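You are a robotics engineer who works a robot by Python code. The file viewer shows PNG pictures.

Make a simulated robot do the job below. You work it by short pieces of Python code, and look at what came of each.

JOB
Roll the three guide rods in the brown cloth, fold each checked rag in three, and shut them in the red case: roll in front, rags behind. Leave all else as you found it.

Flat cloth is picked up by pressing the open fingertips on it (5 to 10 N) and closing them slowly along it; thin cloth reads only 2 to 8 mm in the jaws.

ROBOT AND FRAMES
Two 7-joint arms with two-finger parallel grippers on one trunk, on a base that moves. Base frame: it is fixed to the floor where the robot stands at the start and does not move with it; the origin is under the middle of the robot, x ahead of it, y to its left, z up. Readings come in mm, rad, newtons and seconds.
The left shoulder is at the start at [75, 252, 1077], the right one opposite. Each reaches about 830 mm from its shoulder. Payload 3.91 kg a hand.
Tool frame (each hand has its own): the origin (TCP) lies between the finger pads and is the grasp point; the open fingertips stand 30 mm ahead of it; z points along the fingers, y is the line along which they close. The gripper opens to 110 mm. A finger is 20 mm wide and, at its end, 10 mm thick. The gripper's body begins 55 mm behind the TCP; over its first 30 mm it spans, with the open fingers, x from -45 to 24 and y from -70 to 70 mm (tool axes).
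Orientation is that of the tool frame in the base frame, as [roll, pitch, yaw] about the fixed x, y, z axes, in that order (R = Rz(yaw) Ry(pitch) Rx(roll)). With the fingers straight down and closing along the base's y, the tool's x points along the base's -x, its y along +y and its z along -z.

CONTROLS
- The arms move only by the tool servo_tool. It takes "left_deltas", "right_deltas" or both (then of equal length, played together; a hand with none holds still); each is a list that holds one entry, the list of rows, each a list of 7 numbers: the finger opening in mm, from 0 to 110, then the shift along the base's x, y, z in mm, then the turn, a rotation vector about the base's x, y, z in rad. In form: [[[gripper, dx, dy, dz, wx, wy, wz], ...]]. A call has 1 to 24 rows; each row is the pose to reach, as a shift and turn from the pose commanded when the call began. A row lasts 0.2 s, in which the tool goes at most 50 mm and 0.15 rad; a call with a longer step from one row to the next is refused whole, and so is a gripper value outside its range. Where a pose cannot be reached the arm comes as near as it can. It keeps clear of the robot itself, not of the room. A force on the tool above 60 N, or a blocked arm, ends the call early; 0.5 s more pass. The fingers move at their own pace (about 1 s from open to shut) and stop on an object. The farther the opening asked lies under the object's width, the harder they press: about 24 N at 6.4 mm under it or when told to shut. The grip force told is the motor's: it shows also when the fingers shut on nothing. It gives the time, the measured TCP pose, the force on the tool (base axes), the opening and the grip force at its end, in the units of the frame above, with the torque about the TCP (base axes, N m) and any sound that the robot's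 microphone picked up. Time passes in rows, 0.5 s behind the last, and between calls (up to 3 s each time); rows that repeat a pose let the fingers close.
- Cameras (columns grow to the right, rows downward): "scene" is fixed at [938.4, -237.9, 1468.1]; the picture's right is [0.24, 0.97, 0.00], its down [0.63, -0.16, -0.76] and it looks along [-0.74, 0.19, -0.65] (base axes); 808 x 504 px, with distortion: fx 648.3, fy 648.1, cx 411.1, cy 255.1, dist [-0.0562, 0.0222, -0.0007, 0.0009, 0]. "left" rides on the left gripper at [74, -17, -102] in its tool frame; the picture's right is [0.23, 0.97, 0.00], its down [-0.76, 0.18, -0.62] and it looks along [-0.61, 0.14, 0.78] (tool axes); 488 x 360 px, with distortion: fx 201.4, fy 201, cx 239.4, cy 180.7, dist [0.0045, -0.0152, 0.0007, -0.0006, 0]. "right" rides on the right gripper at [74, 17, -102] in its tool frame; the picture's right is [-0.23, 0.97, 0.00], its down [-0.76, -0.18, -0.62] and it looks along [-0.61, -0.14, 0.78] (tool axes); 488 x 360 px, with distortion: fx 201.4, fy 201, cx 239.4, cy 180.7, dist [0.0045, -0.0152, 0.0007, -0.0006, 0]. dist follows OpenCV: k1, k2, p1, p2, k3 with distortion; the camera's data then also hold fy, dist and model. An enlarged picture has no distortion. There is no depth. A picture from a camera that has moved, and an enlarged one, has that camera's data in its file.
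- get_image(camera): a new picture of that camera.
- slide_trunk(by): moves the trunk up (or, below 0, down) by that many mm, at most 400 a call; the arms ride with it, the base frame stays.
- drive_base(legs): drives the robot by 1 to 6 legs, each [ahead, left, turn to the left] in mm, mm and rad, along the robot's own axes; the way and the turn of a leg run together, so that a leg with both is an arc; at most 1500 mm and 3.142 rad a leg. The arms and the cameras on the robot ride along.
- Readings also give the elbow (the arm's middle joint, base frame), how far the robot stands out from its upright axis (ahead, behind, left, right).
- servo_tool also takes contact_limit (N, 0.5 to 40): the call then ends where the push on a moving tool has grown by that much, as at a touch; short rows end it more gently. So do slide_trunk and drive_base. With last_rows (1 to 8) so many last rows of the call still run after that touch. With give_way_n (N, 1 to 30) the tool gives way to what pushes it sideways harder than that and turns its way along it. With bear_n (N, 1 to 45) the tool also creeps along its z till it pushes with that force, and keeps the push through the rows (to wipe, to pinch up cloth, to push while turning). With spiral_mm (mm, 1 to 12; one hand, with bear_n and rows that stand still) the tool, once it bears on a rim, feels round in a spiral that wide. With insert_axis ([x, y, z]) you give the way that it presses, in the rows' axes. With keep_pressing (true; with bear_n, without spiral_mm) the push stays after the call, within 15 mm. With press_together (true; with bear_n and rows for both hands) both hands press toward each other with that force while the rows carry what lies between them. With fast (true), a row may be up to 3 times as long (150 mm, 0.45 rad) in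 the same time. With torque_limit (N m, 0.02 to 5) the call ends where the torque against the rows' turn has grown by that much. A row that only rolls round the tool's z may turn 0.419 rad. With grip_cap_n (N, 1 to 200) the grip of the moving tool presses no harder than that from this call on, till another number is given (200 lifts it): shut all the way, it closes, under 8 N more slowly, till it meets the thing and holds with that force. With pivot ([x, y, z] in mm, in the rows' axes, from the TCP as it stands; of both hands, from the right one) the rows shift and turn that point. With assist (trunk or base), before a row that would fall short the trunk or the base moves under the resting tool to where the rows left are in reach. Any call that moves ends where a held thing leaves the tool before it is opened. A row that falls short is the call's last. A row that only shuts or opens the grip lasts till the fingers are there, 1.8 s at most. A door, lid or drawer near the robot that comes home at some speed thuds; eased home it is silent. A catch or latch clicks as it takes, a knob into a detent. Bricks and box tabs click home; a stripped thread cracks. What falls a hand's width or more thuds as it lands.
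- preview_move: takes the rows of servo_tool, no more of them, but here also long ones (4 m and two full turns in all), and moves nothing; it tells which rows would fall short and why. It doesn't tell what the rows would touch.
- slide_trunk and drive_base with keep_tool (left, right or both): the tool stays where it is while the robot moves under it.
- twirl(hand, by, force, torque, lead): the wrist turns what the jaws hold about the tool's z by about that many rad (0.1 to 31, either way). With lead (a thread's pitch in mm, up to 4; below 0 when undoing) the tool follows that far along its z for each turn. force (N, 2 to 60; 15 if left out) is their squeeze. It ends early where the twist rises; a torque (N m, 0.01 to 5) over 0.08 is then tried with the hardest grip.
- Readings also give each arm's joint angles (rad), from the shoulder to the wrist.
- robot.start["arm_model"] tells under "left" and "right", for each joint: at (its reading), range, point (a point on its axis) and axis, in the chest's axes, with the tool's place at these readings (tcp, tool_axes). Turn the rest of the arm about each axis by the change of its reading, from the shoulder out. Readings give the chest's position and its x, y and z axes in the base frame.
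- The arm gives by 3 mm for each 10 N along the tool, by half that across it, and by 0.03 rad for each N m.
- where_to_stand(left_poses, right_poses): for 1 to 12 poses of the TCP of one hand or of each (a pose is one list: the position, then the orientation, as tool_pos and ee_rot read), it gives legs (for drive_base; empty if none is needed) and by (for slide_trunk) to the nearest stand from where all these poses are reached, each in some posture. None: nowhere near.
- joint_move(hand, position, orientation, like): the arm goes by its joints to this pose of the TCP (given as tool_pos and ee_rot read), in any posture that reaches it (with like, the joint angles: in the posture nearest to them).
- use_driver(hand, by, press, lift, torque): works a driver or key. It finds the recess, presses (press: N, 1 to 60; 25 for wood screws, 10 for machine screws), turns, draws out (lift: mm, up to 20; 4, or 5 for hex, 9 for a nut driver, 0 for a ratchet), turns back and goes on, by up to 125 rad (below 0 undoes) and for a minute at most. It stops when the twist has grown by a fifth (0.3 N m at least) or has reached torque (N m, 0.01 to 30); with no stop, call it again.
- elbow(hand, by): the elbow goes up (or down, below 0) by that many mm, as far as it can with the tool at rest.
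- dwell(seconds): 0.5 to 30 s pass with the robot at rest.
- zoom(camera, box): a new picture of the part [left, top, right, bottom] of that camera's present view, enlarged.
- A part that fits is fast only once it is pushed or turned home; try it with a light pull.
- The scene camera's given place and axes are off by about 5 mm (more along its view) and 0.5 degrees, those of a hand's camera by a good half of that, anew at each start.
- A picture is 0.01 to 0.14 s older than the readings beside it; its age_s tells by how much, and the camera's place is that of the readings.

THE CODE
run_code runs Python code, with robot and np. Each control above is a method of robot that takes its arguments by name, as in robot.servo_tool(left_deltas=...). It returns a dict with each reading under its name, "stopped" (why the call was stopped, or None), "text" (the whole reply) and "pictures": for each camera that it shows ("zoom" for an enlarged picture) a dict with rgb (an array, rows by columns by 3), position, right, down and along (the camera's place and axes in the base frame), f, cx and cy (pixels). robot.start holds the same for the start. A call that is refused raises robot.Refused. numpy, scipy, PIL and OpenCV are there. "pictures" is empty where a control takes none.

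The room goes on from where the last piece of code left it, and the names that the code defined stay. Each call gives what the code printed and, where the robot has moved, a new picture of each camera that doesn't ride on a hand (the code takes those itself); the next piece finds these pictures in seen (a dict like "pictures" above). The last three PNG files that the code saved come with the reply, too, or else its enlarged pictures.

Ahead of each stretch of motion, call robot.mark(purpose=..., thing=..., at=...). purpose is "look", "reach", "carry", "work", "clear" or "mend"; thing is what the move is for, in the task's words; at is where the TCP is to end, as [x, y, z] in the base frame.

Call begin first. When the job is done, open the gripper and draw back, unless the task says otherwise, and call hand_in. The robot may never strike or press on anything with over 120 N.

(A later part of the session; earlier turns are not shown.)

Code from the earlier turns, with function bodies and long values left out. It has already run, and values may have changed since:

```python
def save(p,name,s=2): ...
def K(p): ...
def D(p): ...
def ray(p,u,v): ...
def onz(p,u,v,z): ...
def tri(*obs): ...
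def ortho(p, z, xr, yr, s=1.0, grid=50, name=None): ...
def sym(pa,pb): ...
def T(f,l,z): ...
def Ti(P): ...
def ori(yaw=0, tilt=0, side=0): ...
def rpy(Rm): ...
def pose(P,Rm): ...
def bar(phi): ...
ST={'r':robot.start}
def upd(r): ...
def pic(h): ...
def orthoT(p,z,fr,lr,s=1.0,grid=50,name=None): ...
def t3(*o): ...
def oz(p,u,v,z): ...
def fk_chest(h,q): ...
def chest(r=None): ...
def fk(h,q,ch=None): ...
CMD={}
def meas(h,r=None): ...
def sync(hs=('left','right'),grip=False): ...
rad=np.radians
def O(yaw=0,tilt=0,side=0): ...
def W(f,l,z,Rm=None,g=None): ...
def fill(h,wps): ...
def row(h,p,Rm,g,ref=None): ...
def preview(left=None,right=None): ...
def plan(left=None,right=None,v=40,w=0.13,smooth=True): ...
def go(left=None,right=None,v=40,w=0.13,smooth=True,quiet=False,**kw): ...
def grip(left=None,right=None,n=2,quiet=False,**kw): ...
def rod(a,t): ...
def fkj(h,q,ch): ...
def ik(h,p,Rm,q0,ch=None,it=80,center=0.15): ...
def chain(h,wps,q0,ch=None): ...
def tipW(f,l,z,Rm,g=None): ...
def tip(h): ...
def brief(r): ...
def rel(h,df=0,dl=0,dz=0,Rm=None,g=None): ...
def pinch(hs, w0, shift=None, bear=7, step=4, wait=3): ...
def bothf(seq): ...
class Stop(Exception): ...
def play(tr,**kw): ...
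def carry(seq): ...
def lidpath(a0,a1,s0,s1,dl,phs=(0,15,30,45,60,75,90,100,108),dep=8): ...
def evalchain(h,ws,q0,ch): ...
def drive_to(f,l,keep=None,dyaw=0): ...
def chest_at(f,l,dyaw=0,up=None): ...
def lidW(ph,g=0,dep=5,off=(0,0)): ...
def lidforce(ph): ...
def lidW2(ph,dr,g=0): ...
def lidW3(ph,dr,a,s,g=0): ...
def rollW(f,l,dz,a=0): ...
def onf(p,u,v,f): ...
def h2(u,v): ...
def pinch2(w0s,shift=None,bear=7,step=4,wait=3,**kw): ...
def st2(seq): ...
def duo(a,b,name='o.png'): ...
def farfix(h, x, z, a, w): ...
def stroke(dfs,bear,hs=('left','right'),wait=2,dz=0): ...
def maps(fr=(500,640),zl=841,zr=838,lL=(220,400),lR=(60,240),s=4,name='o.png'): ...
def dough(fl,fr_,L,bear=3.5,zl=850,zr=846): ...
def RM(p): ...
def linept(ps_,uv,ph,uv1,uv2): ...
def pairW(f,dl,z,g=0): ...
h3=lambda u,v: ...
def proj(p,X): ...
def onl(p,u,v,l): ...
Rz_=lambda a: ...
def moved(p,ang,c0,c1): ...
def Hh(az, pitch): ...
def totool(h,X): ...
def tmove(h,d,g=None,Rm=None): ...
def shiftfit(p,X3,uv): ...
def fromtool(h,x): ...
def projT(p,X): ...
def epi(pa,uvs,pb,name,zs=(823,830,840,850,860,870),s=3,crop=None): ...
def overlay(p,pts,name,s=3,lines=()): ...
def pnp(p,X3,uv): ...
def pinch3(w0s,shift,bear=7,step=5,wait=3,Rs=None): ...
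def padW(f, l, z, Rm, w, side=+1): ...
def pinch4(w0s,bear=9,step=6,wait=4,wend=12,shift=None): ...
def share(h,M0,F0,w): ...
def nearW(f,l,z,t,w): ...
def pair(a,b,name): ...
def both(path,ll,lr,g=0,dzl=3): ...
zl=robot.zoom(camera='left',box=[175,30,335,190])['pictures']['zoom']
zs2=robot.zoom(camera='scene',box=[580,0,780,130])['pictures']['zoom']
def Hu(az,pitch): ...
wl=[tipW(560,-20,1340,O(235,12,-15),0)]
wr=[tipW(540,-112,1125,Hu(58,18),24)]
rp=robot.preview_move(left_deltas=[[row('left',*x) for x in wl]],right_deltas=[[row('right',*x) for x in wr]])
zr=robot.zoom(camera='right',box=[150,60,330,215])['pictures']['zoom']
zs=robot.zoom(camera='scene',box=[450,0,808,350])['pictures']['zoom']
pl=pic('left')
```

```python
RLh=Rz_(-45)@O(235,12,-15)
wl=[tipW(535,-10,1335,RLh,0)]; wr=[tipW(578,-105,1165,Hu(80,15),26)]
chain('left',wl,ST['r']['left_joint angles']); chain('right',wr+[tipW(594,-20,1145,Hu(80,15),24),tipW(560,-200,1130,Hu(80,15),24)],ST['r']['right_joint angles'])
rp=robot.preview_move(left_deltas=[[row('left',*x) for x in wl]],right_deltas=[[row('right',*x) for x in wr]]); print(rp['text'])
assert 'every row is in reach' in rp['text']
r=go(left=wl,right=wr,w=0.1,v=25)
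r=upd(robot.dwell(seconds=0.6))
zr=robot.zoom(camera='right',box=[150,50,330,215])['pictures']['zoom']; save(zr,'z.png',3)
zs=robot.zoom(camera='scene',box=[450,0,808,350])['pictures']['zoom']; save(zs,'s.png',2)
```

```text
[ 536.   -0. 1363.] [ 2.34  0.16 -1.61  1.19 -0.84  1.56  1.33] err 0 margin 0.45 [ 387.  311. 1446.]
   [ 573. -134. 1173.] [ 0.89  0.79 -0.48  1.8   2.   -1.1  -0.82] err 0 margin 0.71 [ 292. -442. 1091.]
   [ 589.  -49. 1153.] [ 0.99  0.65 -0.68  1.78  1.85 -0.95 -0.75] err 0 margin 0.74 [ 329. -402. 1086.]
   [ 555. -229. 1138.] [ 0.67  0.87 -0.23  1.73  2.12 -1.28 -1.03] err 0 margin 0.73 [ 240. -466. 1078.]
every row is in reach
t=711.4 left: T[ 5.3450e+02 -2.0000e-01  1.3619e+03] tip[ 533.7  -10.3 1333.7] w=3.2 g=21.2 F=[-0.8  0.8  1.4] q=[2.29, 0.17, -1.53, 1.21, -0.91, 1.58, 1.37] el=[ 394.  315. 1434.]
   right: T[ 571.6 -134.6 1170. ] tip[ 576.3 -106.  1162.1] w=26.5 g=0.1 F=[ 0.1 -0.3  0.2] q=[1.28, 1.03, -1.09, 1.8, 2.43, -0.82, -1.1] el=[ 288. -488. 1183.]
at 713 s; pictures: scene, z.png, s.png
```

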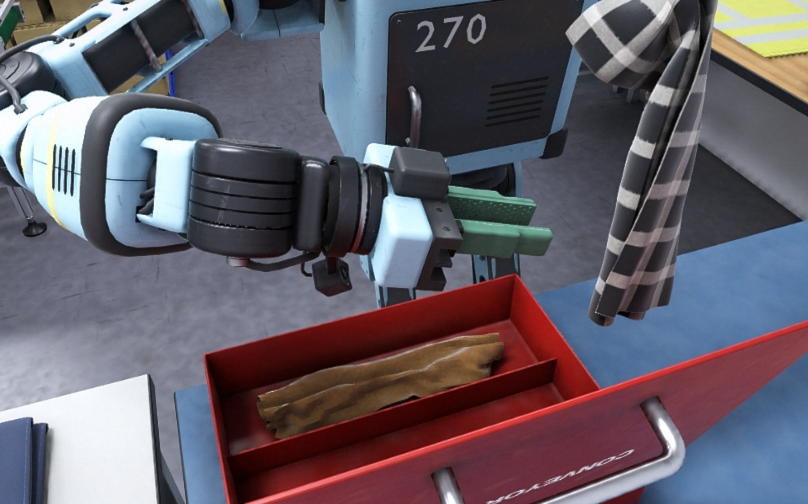

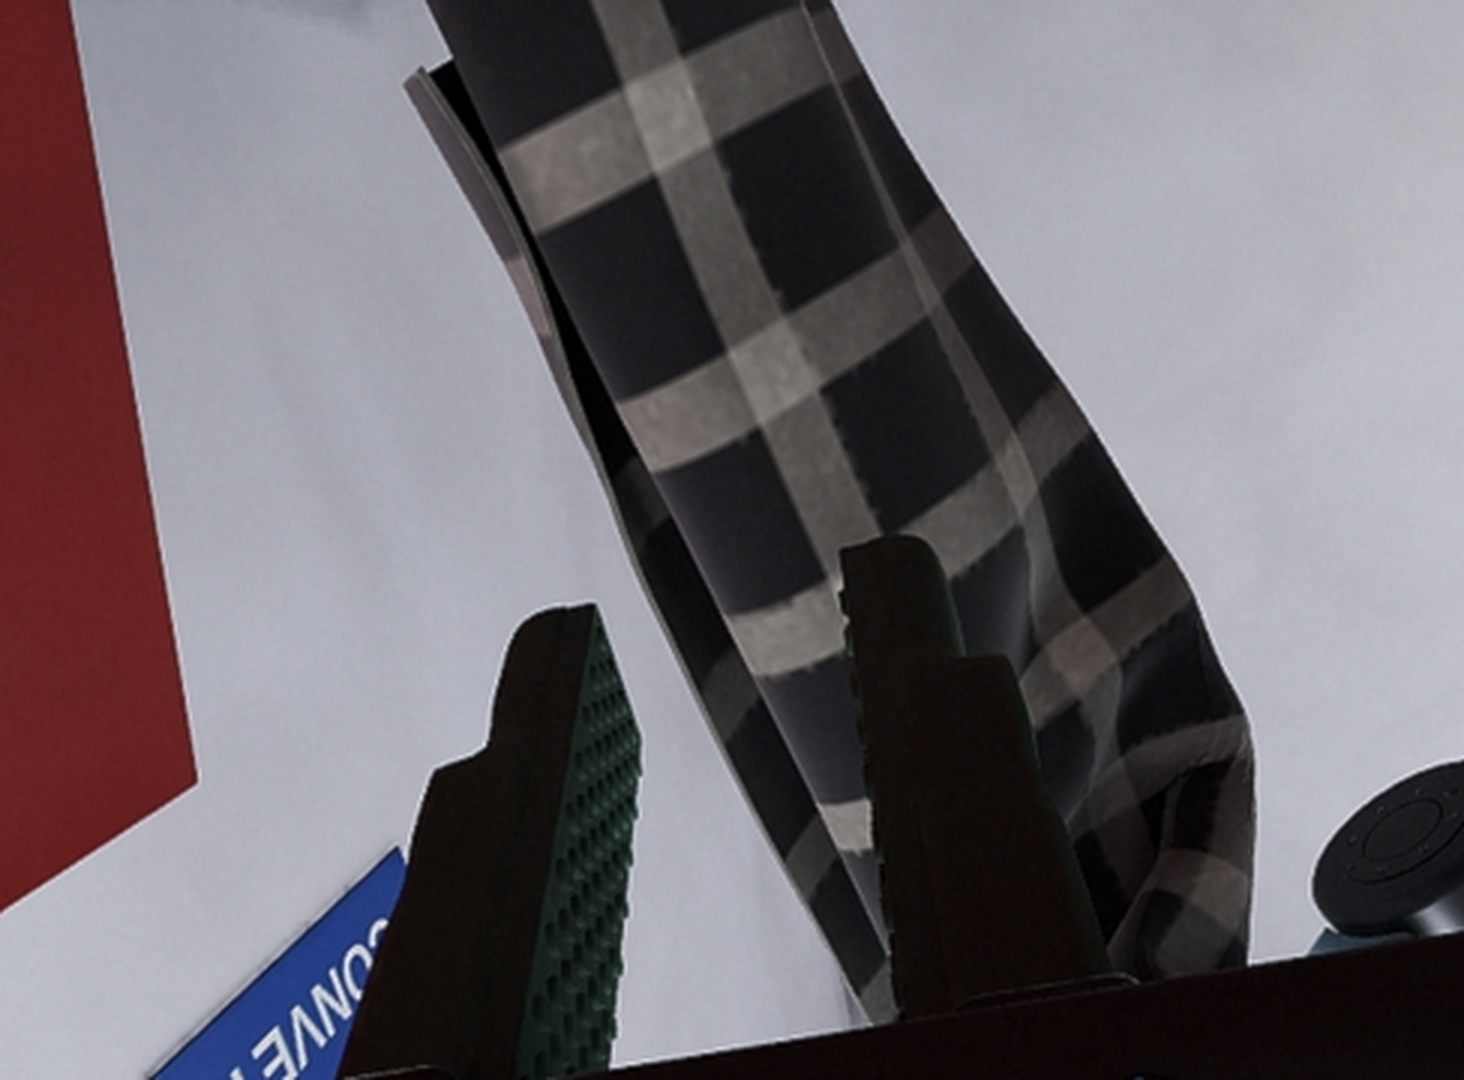

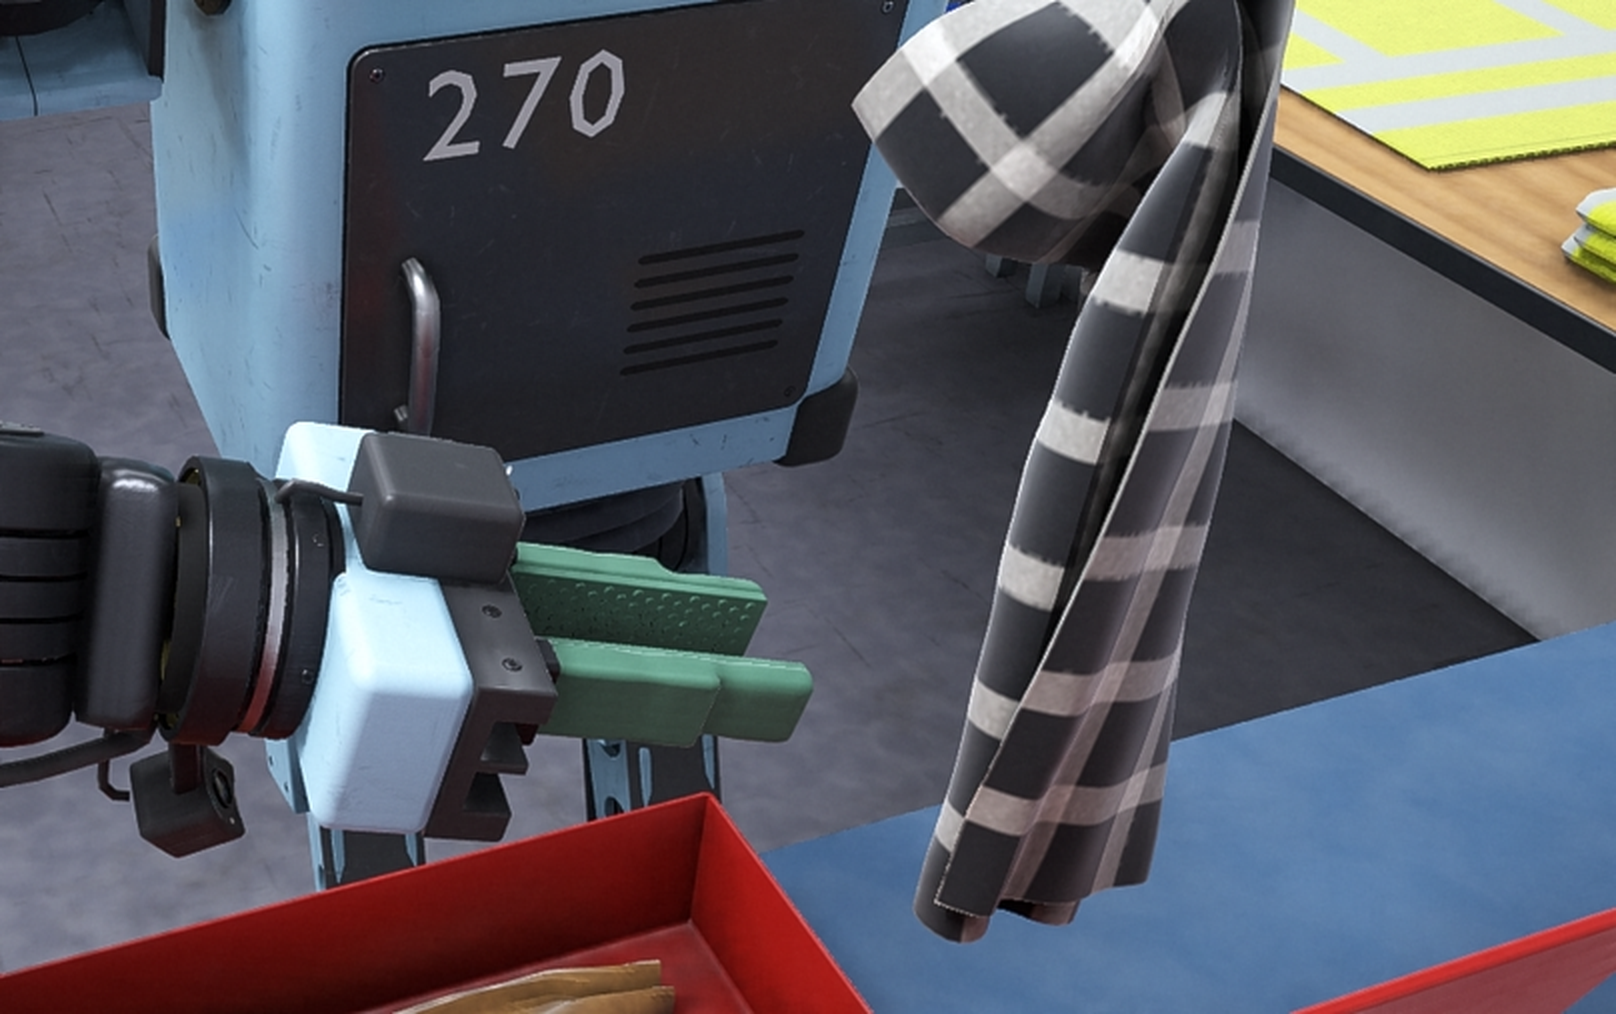

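```python
for nm,a,b in [('fold s3',(775,640),(1030,582)),('fold s4',(845,826),(1072,432)),('fold s2',(660,432),(992,712)),('A s3',(712,715),(1090,562)),('A s4',(797,883),(1148,418)),('A s2',(622,505),(1020,700)),('Acorner',(420,68),(937,902)),('a s3',(860,570),(1003,570))]:
    print(nm,t3((zr,*h3(*a)),(zs,*h2(*b))))
for l in (-60,-45,-30,-15,0):
    print(l,'fold sil s3',onl(zr,*h3(745,648),l),'s4',onl(zr,*h3(828,828),l),'A s3',onl(zr,*h3(712,715),l))
```

```text
fold s3 (array([ 586.7,  -37.8, 1179. ]), [0.0, 0.0])
fold s4 (array([ 581.6,  -30.9, 1218.9]), [2.2, 2.2])
fold s2 (array([ 595. ,  -46.4, 1142.1]), [0.2, 0.2])
A s3 (array([ 601.4,  -32.8, 1192.7]), [1.1, 1.1])
A s4 (array([ 596.3,  -23.1, 1231.4]), [0.4, 0.4])
A s2 (array([ 603.7,  -45.7, 1152.1]), [0.8, 0.8])
Acorner (array([ 611. ,  -62.9, 1089.4]), [0.8, 0.8])
a s3 (array([ 570.9,  -33.7, 1171.1]), [0.3, 0.3])
-60 fold sil s3 [ 586.   -60.  1173.9] s4 [ 579.3  -60.  1204.9] A s3 [ 593.6  -60.  1183.6]
-45 fold sil s3 [ 590.1  -45.  1177.7] s4 [ 582.9  -45.  1211.2] A s3 [ 598.3  -45.  1188.1]
-30 fold sil s3 [ 594.2  -30.  1181.6] s4 [ 586.5  -30.  1217.5] A s3 [ 603.   -30.  1192.7]
-15 fold sil s3 [ 598.3  -15.  1185.4] s4 [ 590.1  -15.  1223.8] A s3 [ 607.8  -15.  1197.3]
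0 fold sil s3 [ 602.5    0.  1189.2] s4 [ 593.7    0.  1230. ] A s3 [ 612.5    0.  1201.9]
at 713 s; pictures: none, as the robot has not moved
```

```python
def Rfrom(zt,xt):
    z=np.array(zt,float); z/=np.linalg.norm(z); x=np.array(xt,float); x-=z*(x@z); x/=np.linalg.norm(x); y=np.cross(z,x)
    return np.stack([T(*x),T(*y),T(*z)],1)
def dirv(az,pitch): return np.array([np.cos(rad(az))*np.cos(rad(pitch)),np.sin(rad(az))*np.cos(rad(pitch)),-np.sin(rad(pitch))])
Rg=Rfrom(dirv(92,15),(0.13,-0.1,-1))
wr=[padW(592,-55,1209,Rg,34),padW(591,-24,1200,Rg,34)]
chain('right',wr,ST['r']['right_joint angles'])
r=go(right=wr,v=[16,7],w=0.08)
zr=robot.zoom(camera='right',box=[150,60,330,215])['pictures']['zoom']; save(zr,'z.png',3)
zs=robot.zoom(camera='scene',box=[520,80,760,280])['pictures']['zoom']; save(zs,'s.png',2)
```

```text
[ 576.  -85. 1215.] [ 1.11  0.64 -0.59  1.66  2.08 -1.25 -0.97] err 0 margin 0.76 [ 348. -403. 1115.]
   [ 575.  -54. 1206.] [ 1.12  0.6  -0.64  1.68  2.03 -1.19 -0.95] err 0 margin 0.82 [ 355. -390. 1111.]
t=715.2 left: T[ 5.3430e+02 -3.0000e-01  1.3614e+03] tip[ 533.4  -10.4 1333.2] w=3.2 g=21.3 F=[-0.9  0.5  1.3] q=[2.29, 0.17, -1.53, 1.21, -0.91, 1.58, 1.37] el=[ 395.  314. 1433.]
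   right: T[ 572.7  -55.  1202.8] tip[ 571.4  -26.  1195. ] w=34.6 g=0.2 F=[ 0.1 -0.4 -0.1] q=[1.41, 0.79, -1.12, 1.69, 2.41, -0.94, -1.17] el=[ 352. -435. 1186.]
at 716 s; pictures: scene, z.png, s.png
```

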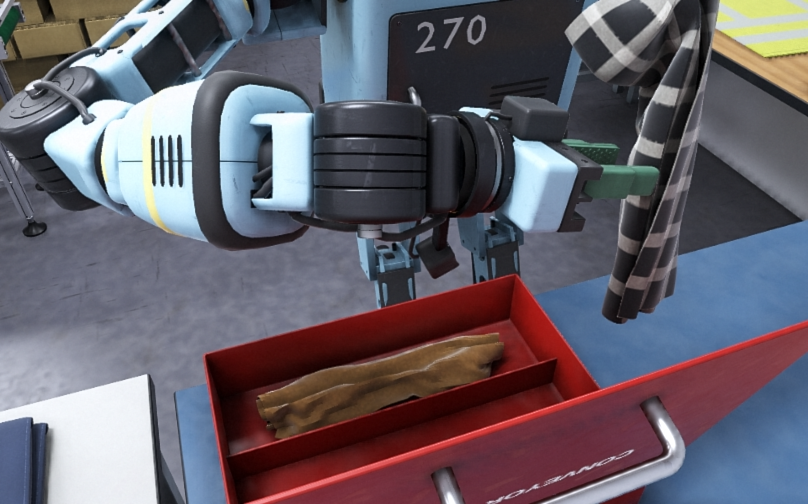

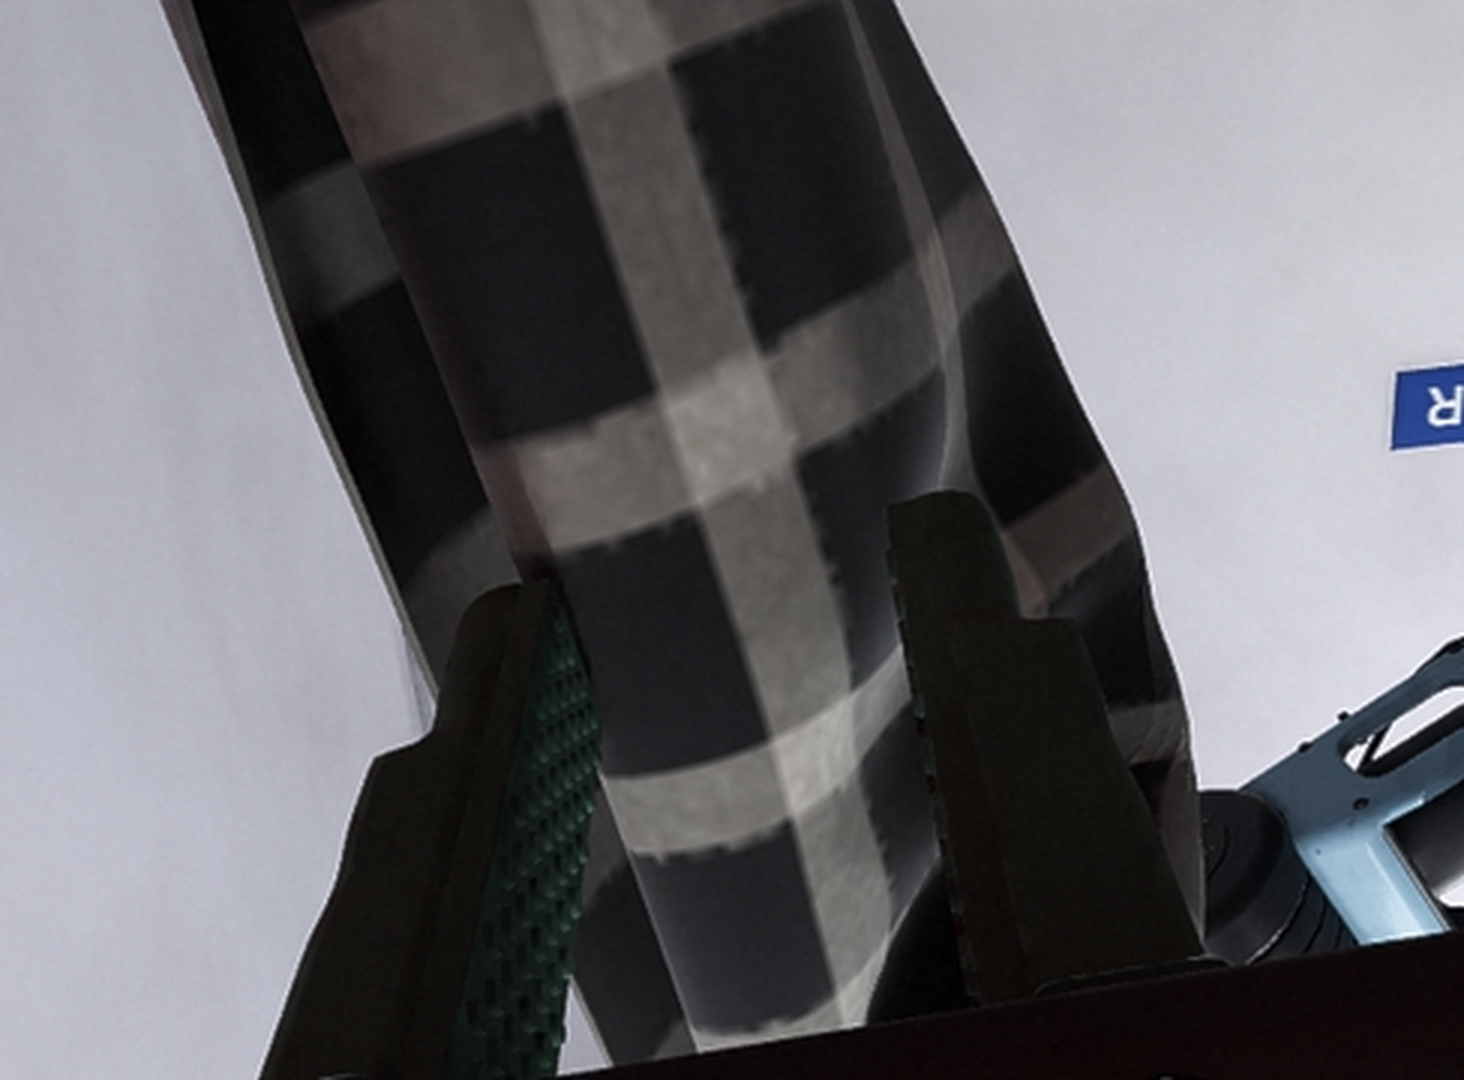

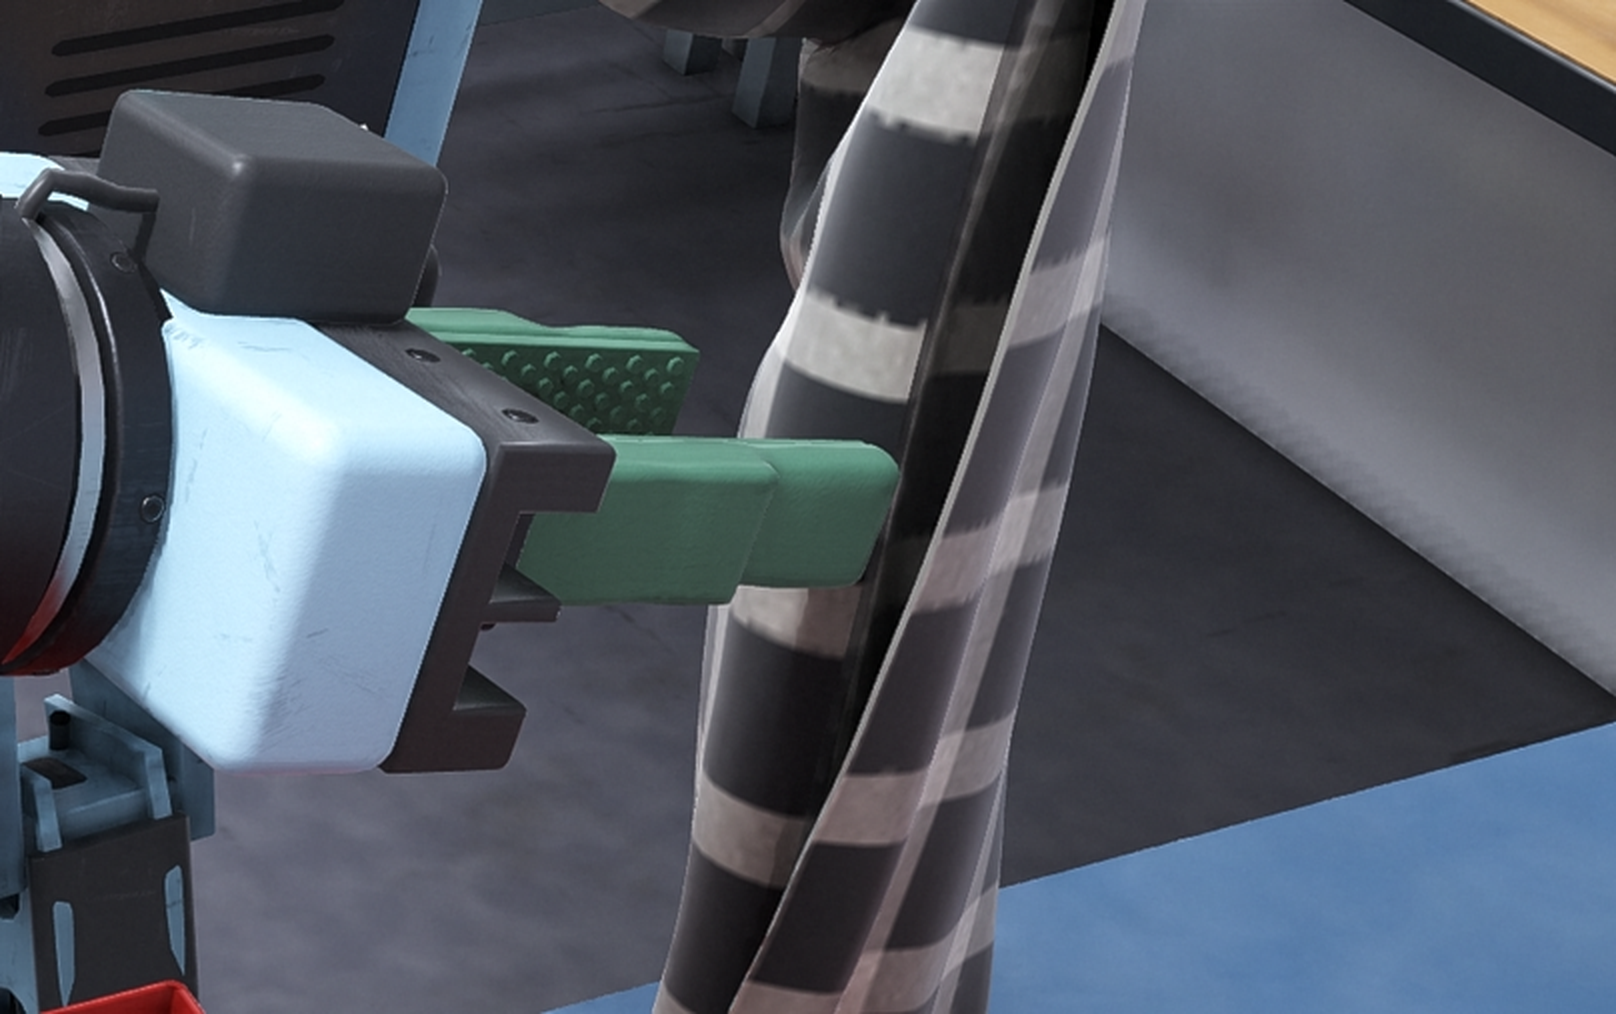

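```python
wr=[padW(594.5,-22,1200,Rg,38),padW(592,-3,1195,Rg,38)]
r=go(right=wr,v=[3,6],w=0.08)
zr=robot.zoom(camera='right',box=[150,60,330,215])['pictures']['zoom']; save(zr,'z.png',2)
zs=robot.zoom(camera='scene',box=[520,80,760,280])['pictures']['zoom']; save(zs,'s.png',2)
```

```text
t=717.5 left: T[ 5.3410e+02 -2.0000e-01  1.3617e+03] tip[ 533.2  -10.3 1333.5] w=3.2 g=20.9 F=[-0.6  0.9  1.1] q=[2.29, 0.17, -1.53, 1.21, -0.91, 1.58, 1.37] el=[ 395.  314. 1433.]
   right: T[ 572.   -34.3 1197.9] tip[ 570.9   -5.3 1190.1] w=37.5 g=0.0 F=[ 0.1 -0.5  0.3] q=[1.4, 0.75, -1.13, 1.69, 2.37, -0.9, -1.14] el=[ 360. -425. 1183.]
at 718 s; pictures: scene, z.png, s.png
```

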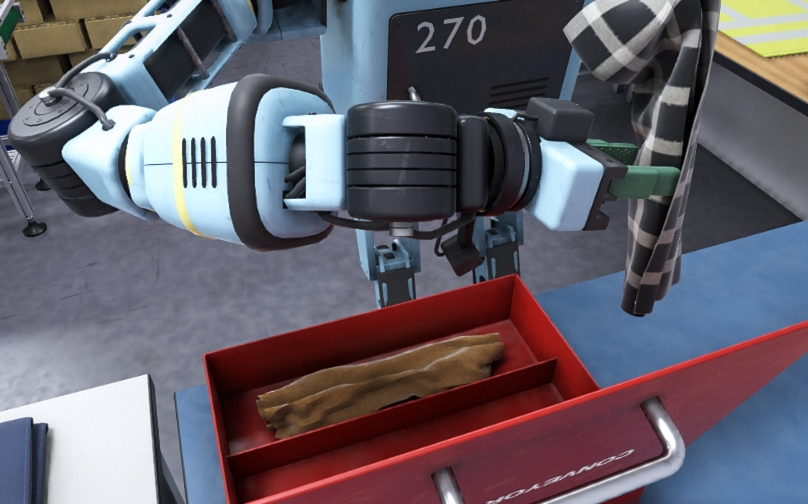

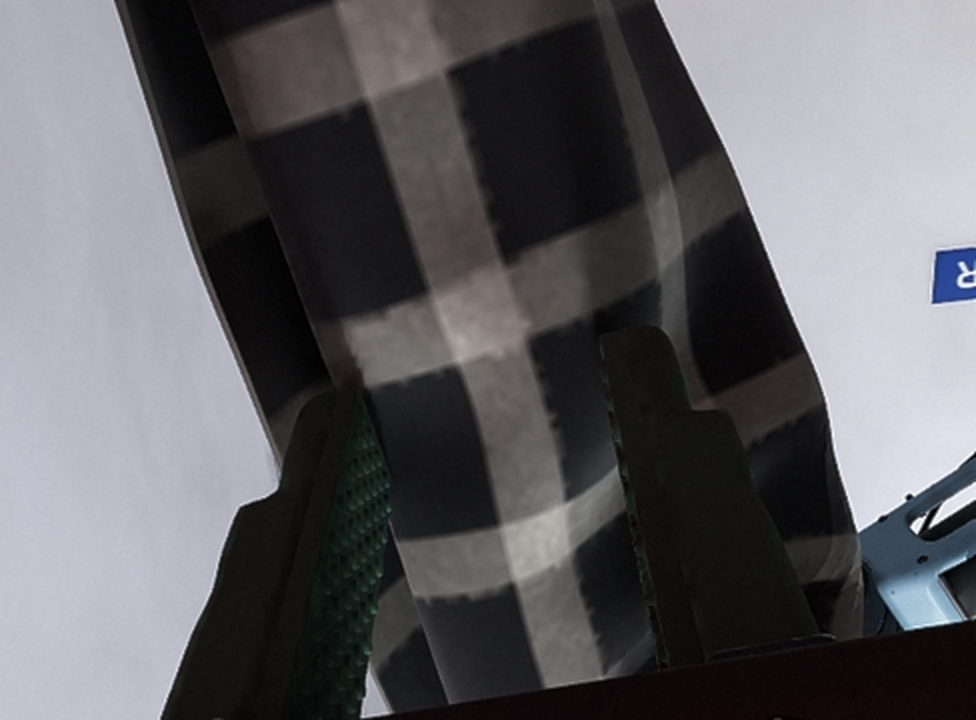

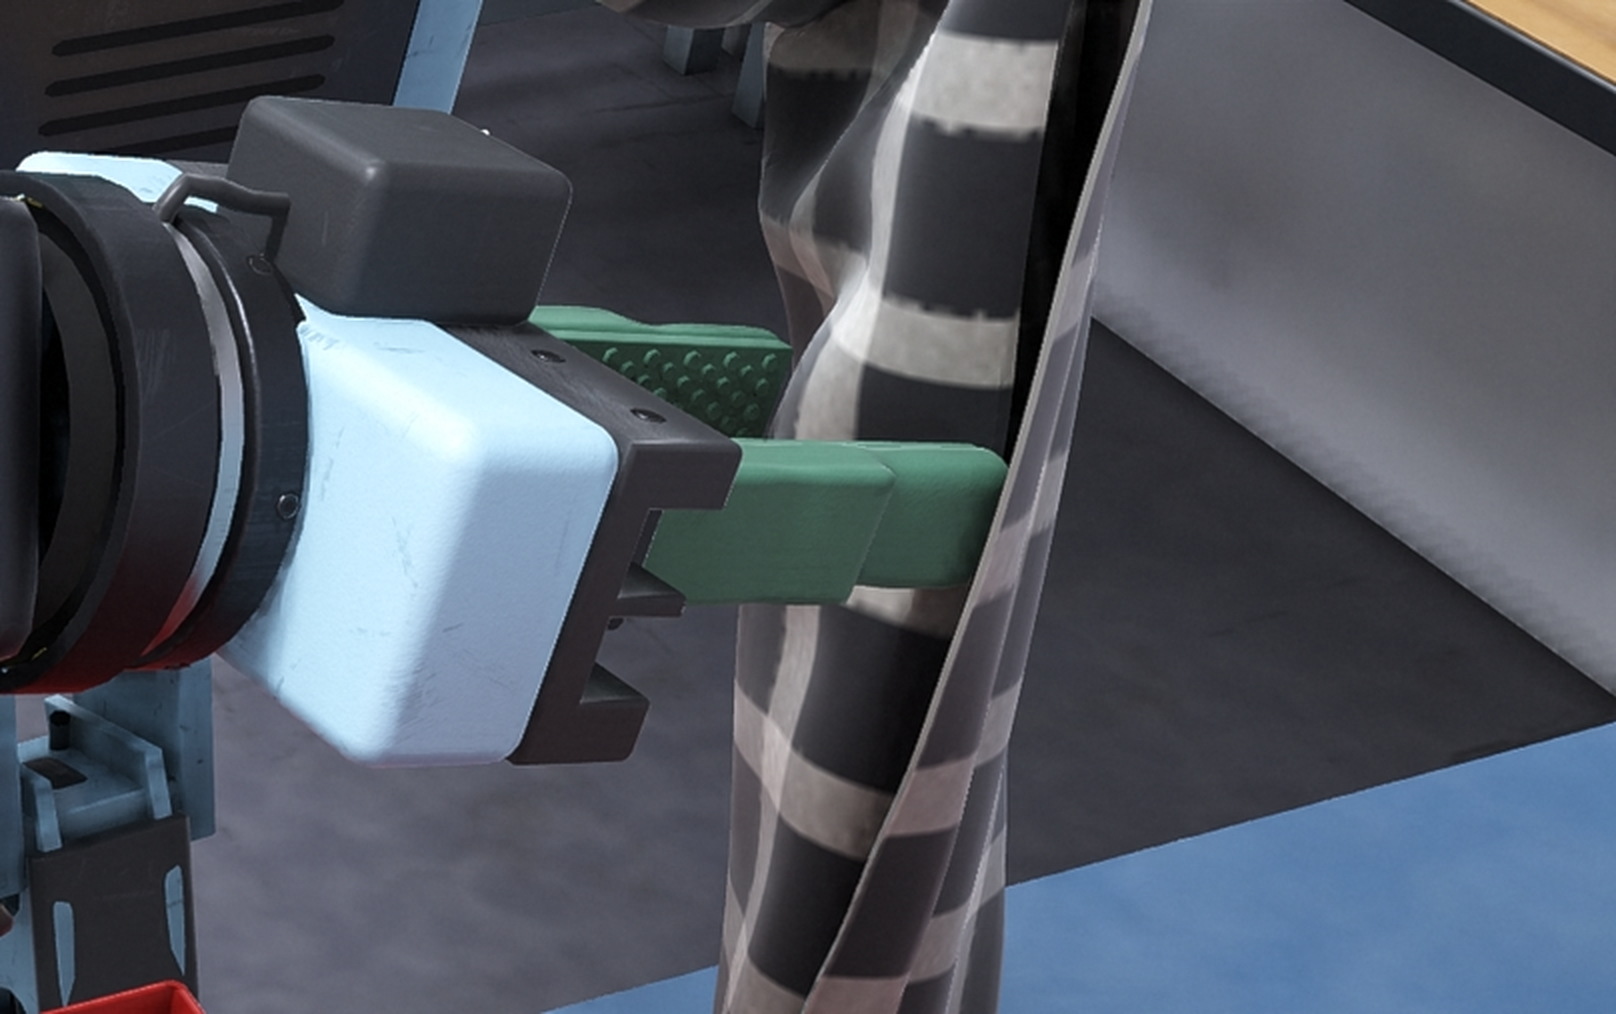

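```python
tr={'right':[tipW(f,l,z,Rg,float(w)) for f,l,z,w in [(571,0,1192,33),(570,2,1191,27),(570,3,1191,20),(570,3,1191,13),(570,3,1191,0),(570,3,1191,0),(570,3,1191,0)]]}
r=play(tr); brief(r)
zr=robot.zoom(camera='right',box=[150,60,330,215])['pictures']['zoom']; save(zr,'z.png',2)
zs=robot.zoom(camera='scene',box=[520,80,760,280])['pictures']['zoom']; save(zs,'s.png',2)
```

```text
t=725.0 left: T[ 5.3410e+02 -3.0000e-01  1.3617e+03] tip[ 533.2  -10.4 1333.5] w=3.2 g=21.6 F=[-0.6  0.8  1.2] q=[2.29, 0.17, -1.53, 1.21, -0.91, 1.58, 1.37] el=[ 395.  314. 1433.]
   right: T[ 568.9  -27.4 1195.9] tip[ 567.7    1.5 1188.1] w=3.0 g=5.2 F=[ 0.  -0.6  0.1] q=[1.4, 0.74, -1.14, 1.7, 2.36, -0.88, -1.13] el=[ 361. -422. 1181.]
at 725 s; pictures: scene, z.png, s.png
```

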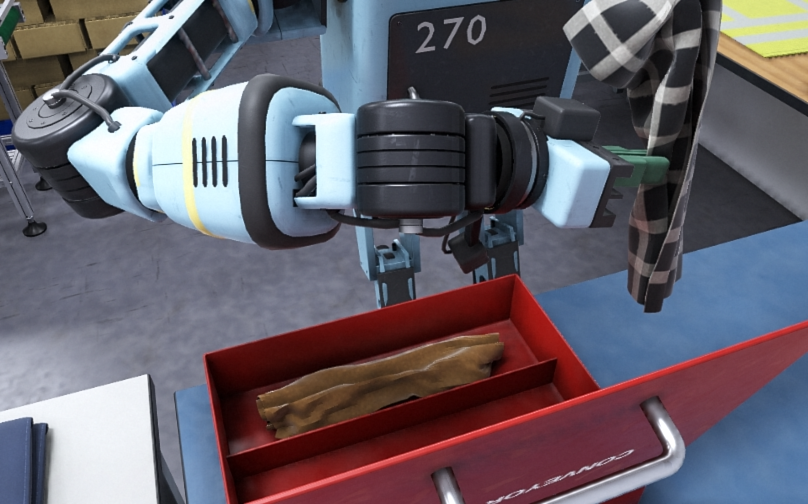

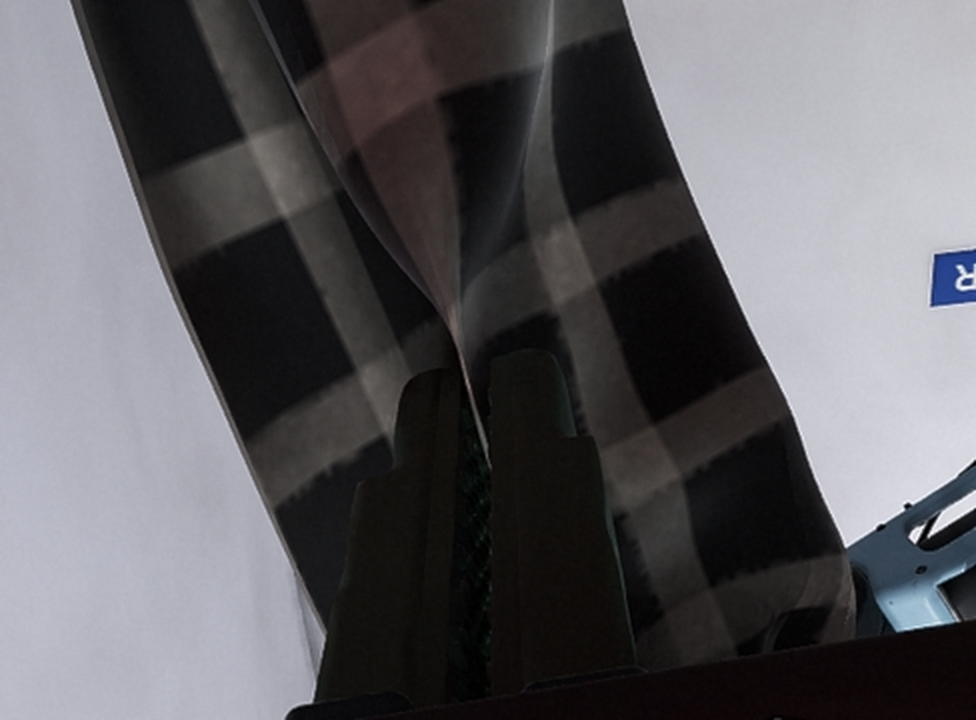

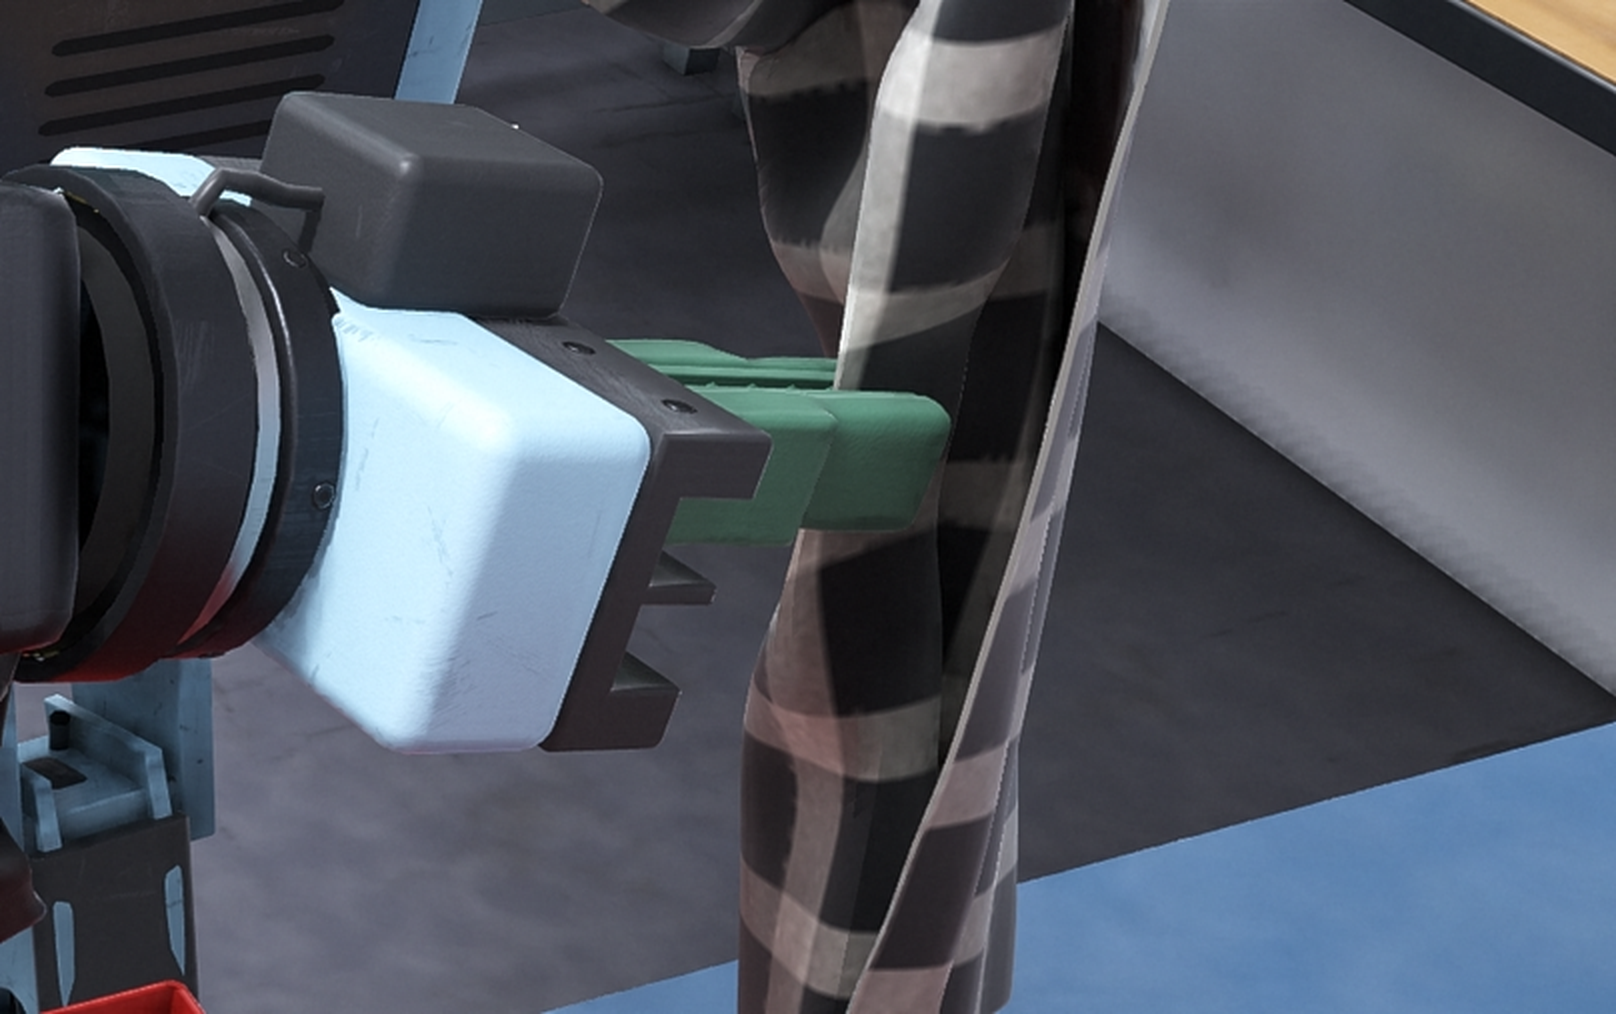

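```python
CMD['right']=(CMD['right'][0],CMD['right'][1],0.0)
Rg2=Rfrom(dirv(92,12),(0.1,-0.1,-1))
r=go(right=[tipW(566,-48,1183,Rg2,0),tipW(562,-100,1140,Rg2,0)],v=[10,5],contact_limit=6)
print('dist',np.linalg.norm(tip('left')-tip('right')),r['stopped'])
zr=robot.zoom(camera='right',box=[110,20,370,215])['pictures']['zoom']; save(zr,'z.png',2)
zs=robot.zoom(camera='scene',box=[450,0,808,350])['pictures']['zoom']; save(zs,'s.png',2)
pl=pic('left'); save(pl,'l.png',2)
```

```text
t=730.5 left: T[ 5.3420e+02 -1.0000e+00  1.3607e+03] tip[ 533.4  -11.1 1332.5] w=3.2 g=20.9 F=[-0.7 -1.1 -2.9] q=[2.28, 0.17, -1.53, 1.21, -0.92, 1.57, 1.36] el=[ 395.  314. 1433.]
   right: T[ 561.1 -130.2 1145.1] tip[ 559.7 -100.9 1138.9] w=2.4 g=2.7 F=[-0.3  1.4  4.1] q=[1.19, 0.93, -1.03, 1.66, 2.53, -1.05, -1.4] el=[ 304. -469. 1157.]
dist 215.01020408530965 None
at 731 s; pictures: scene, z.png, s.png, l.png
```

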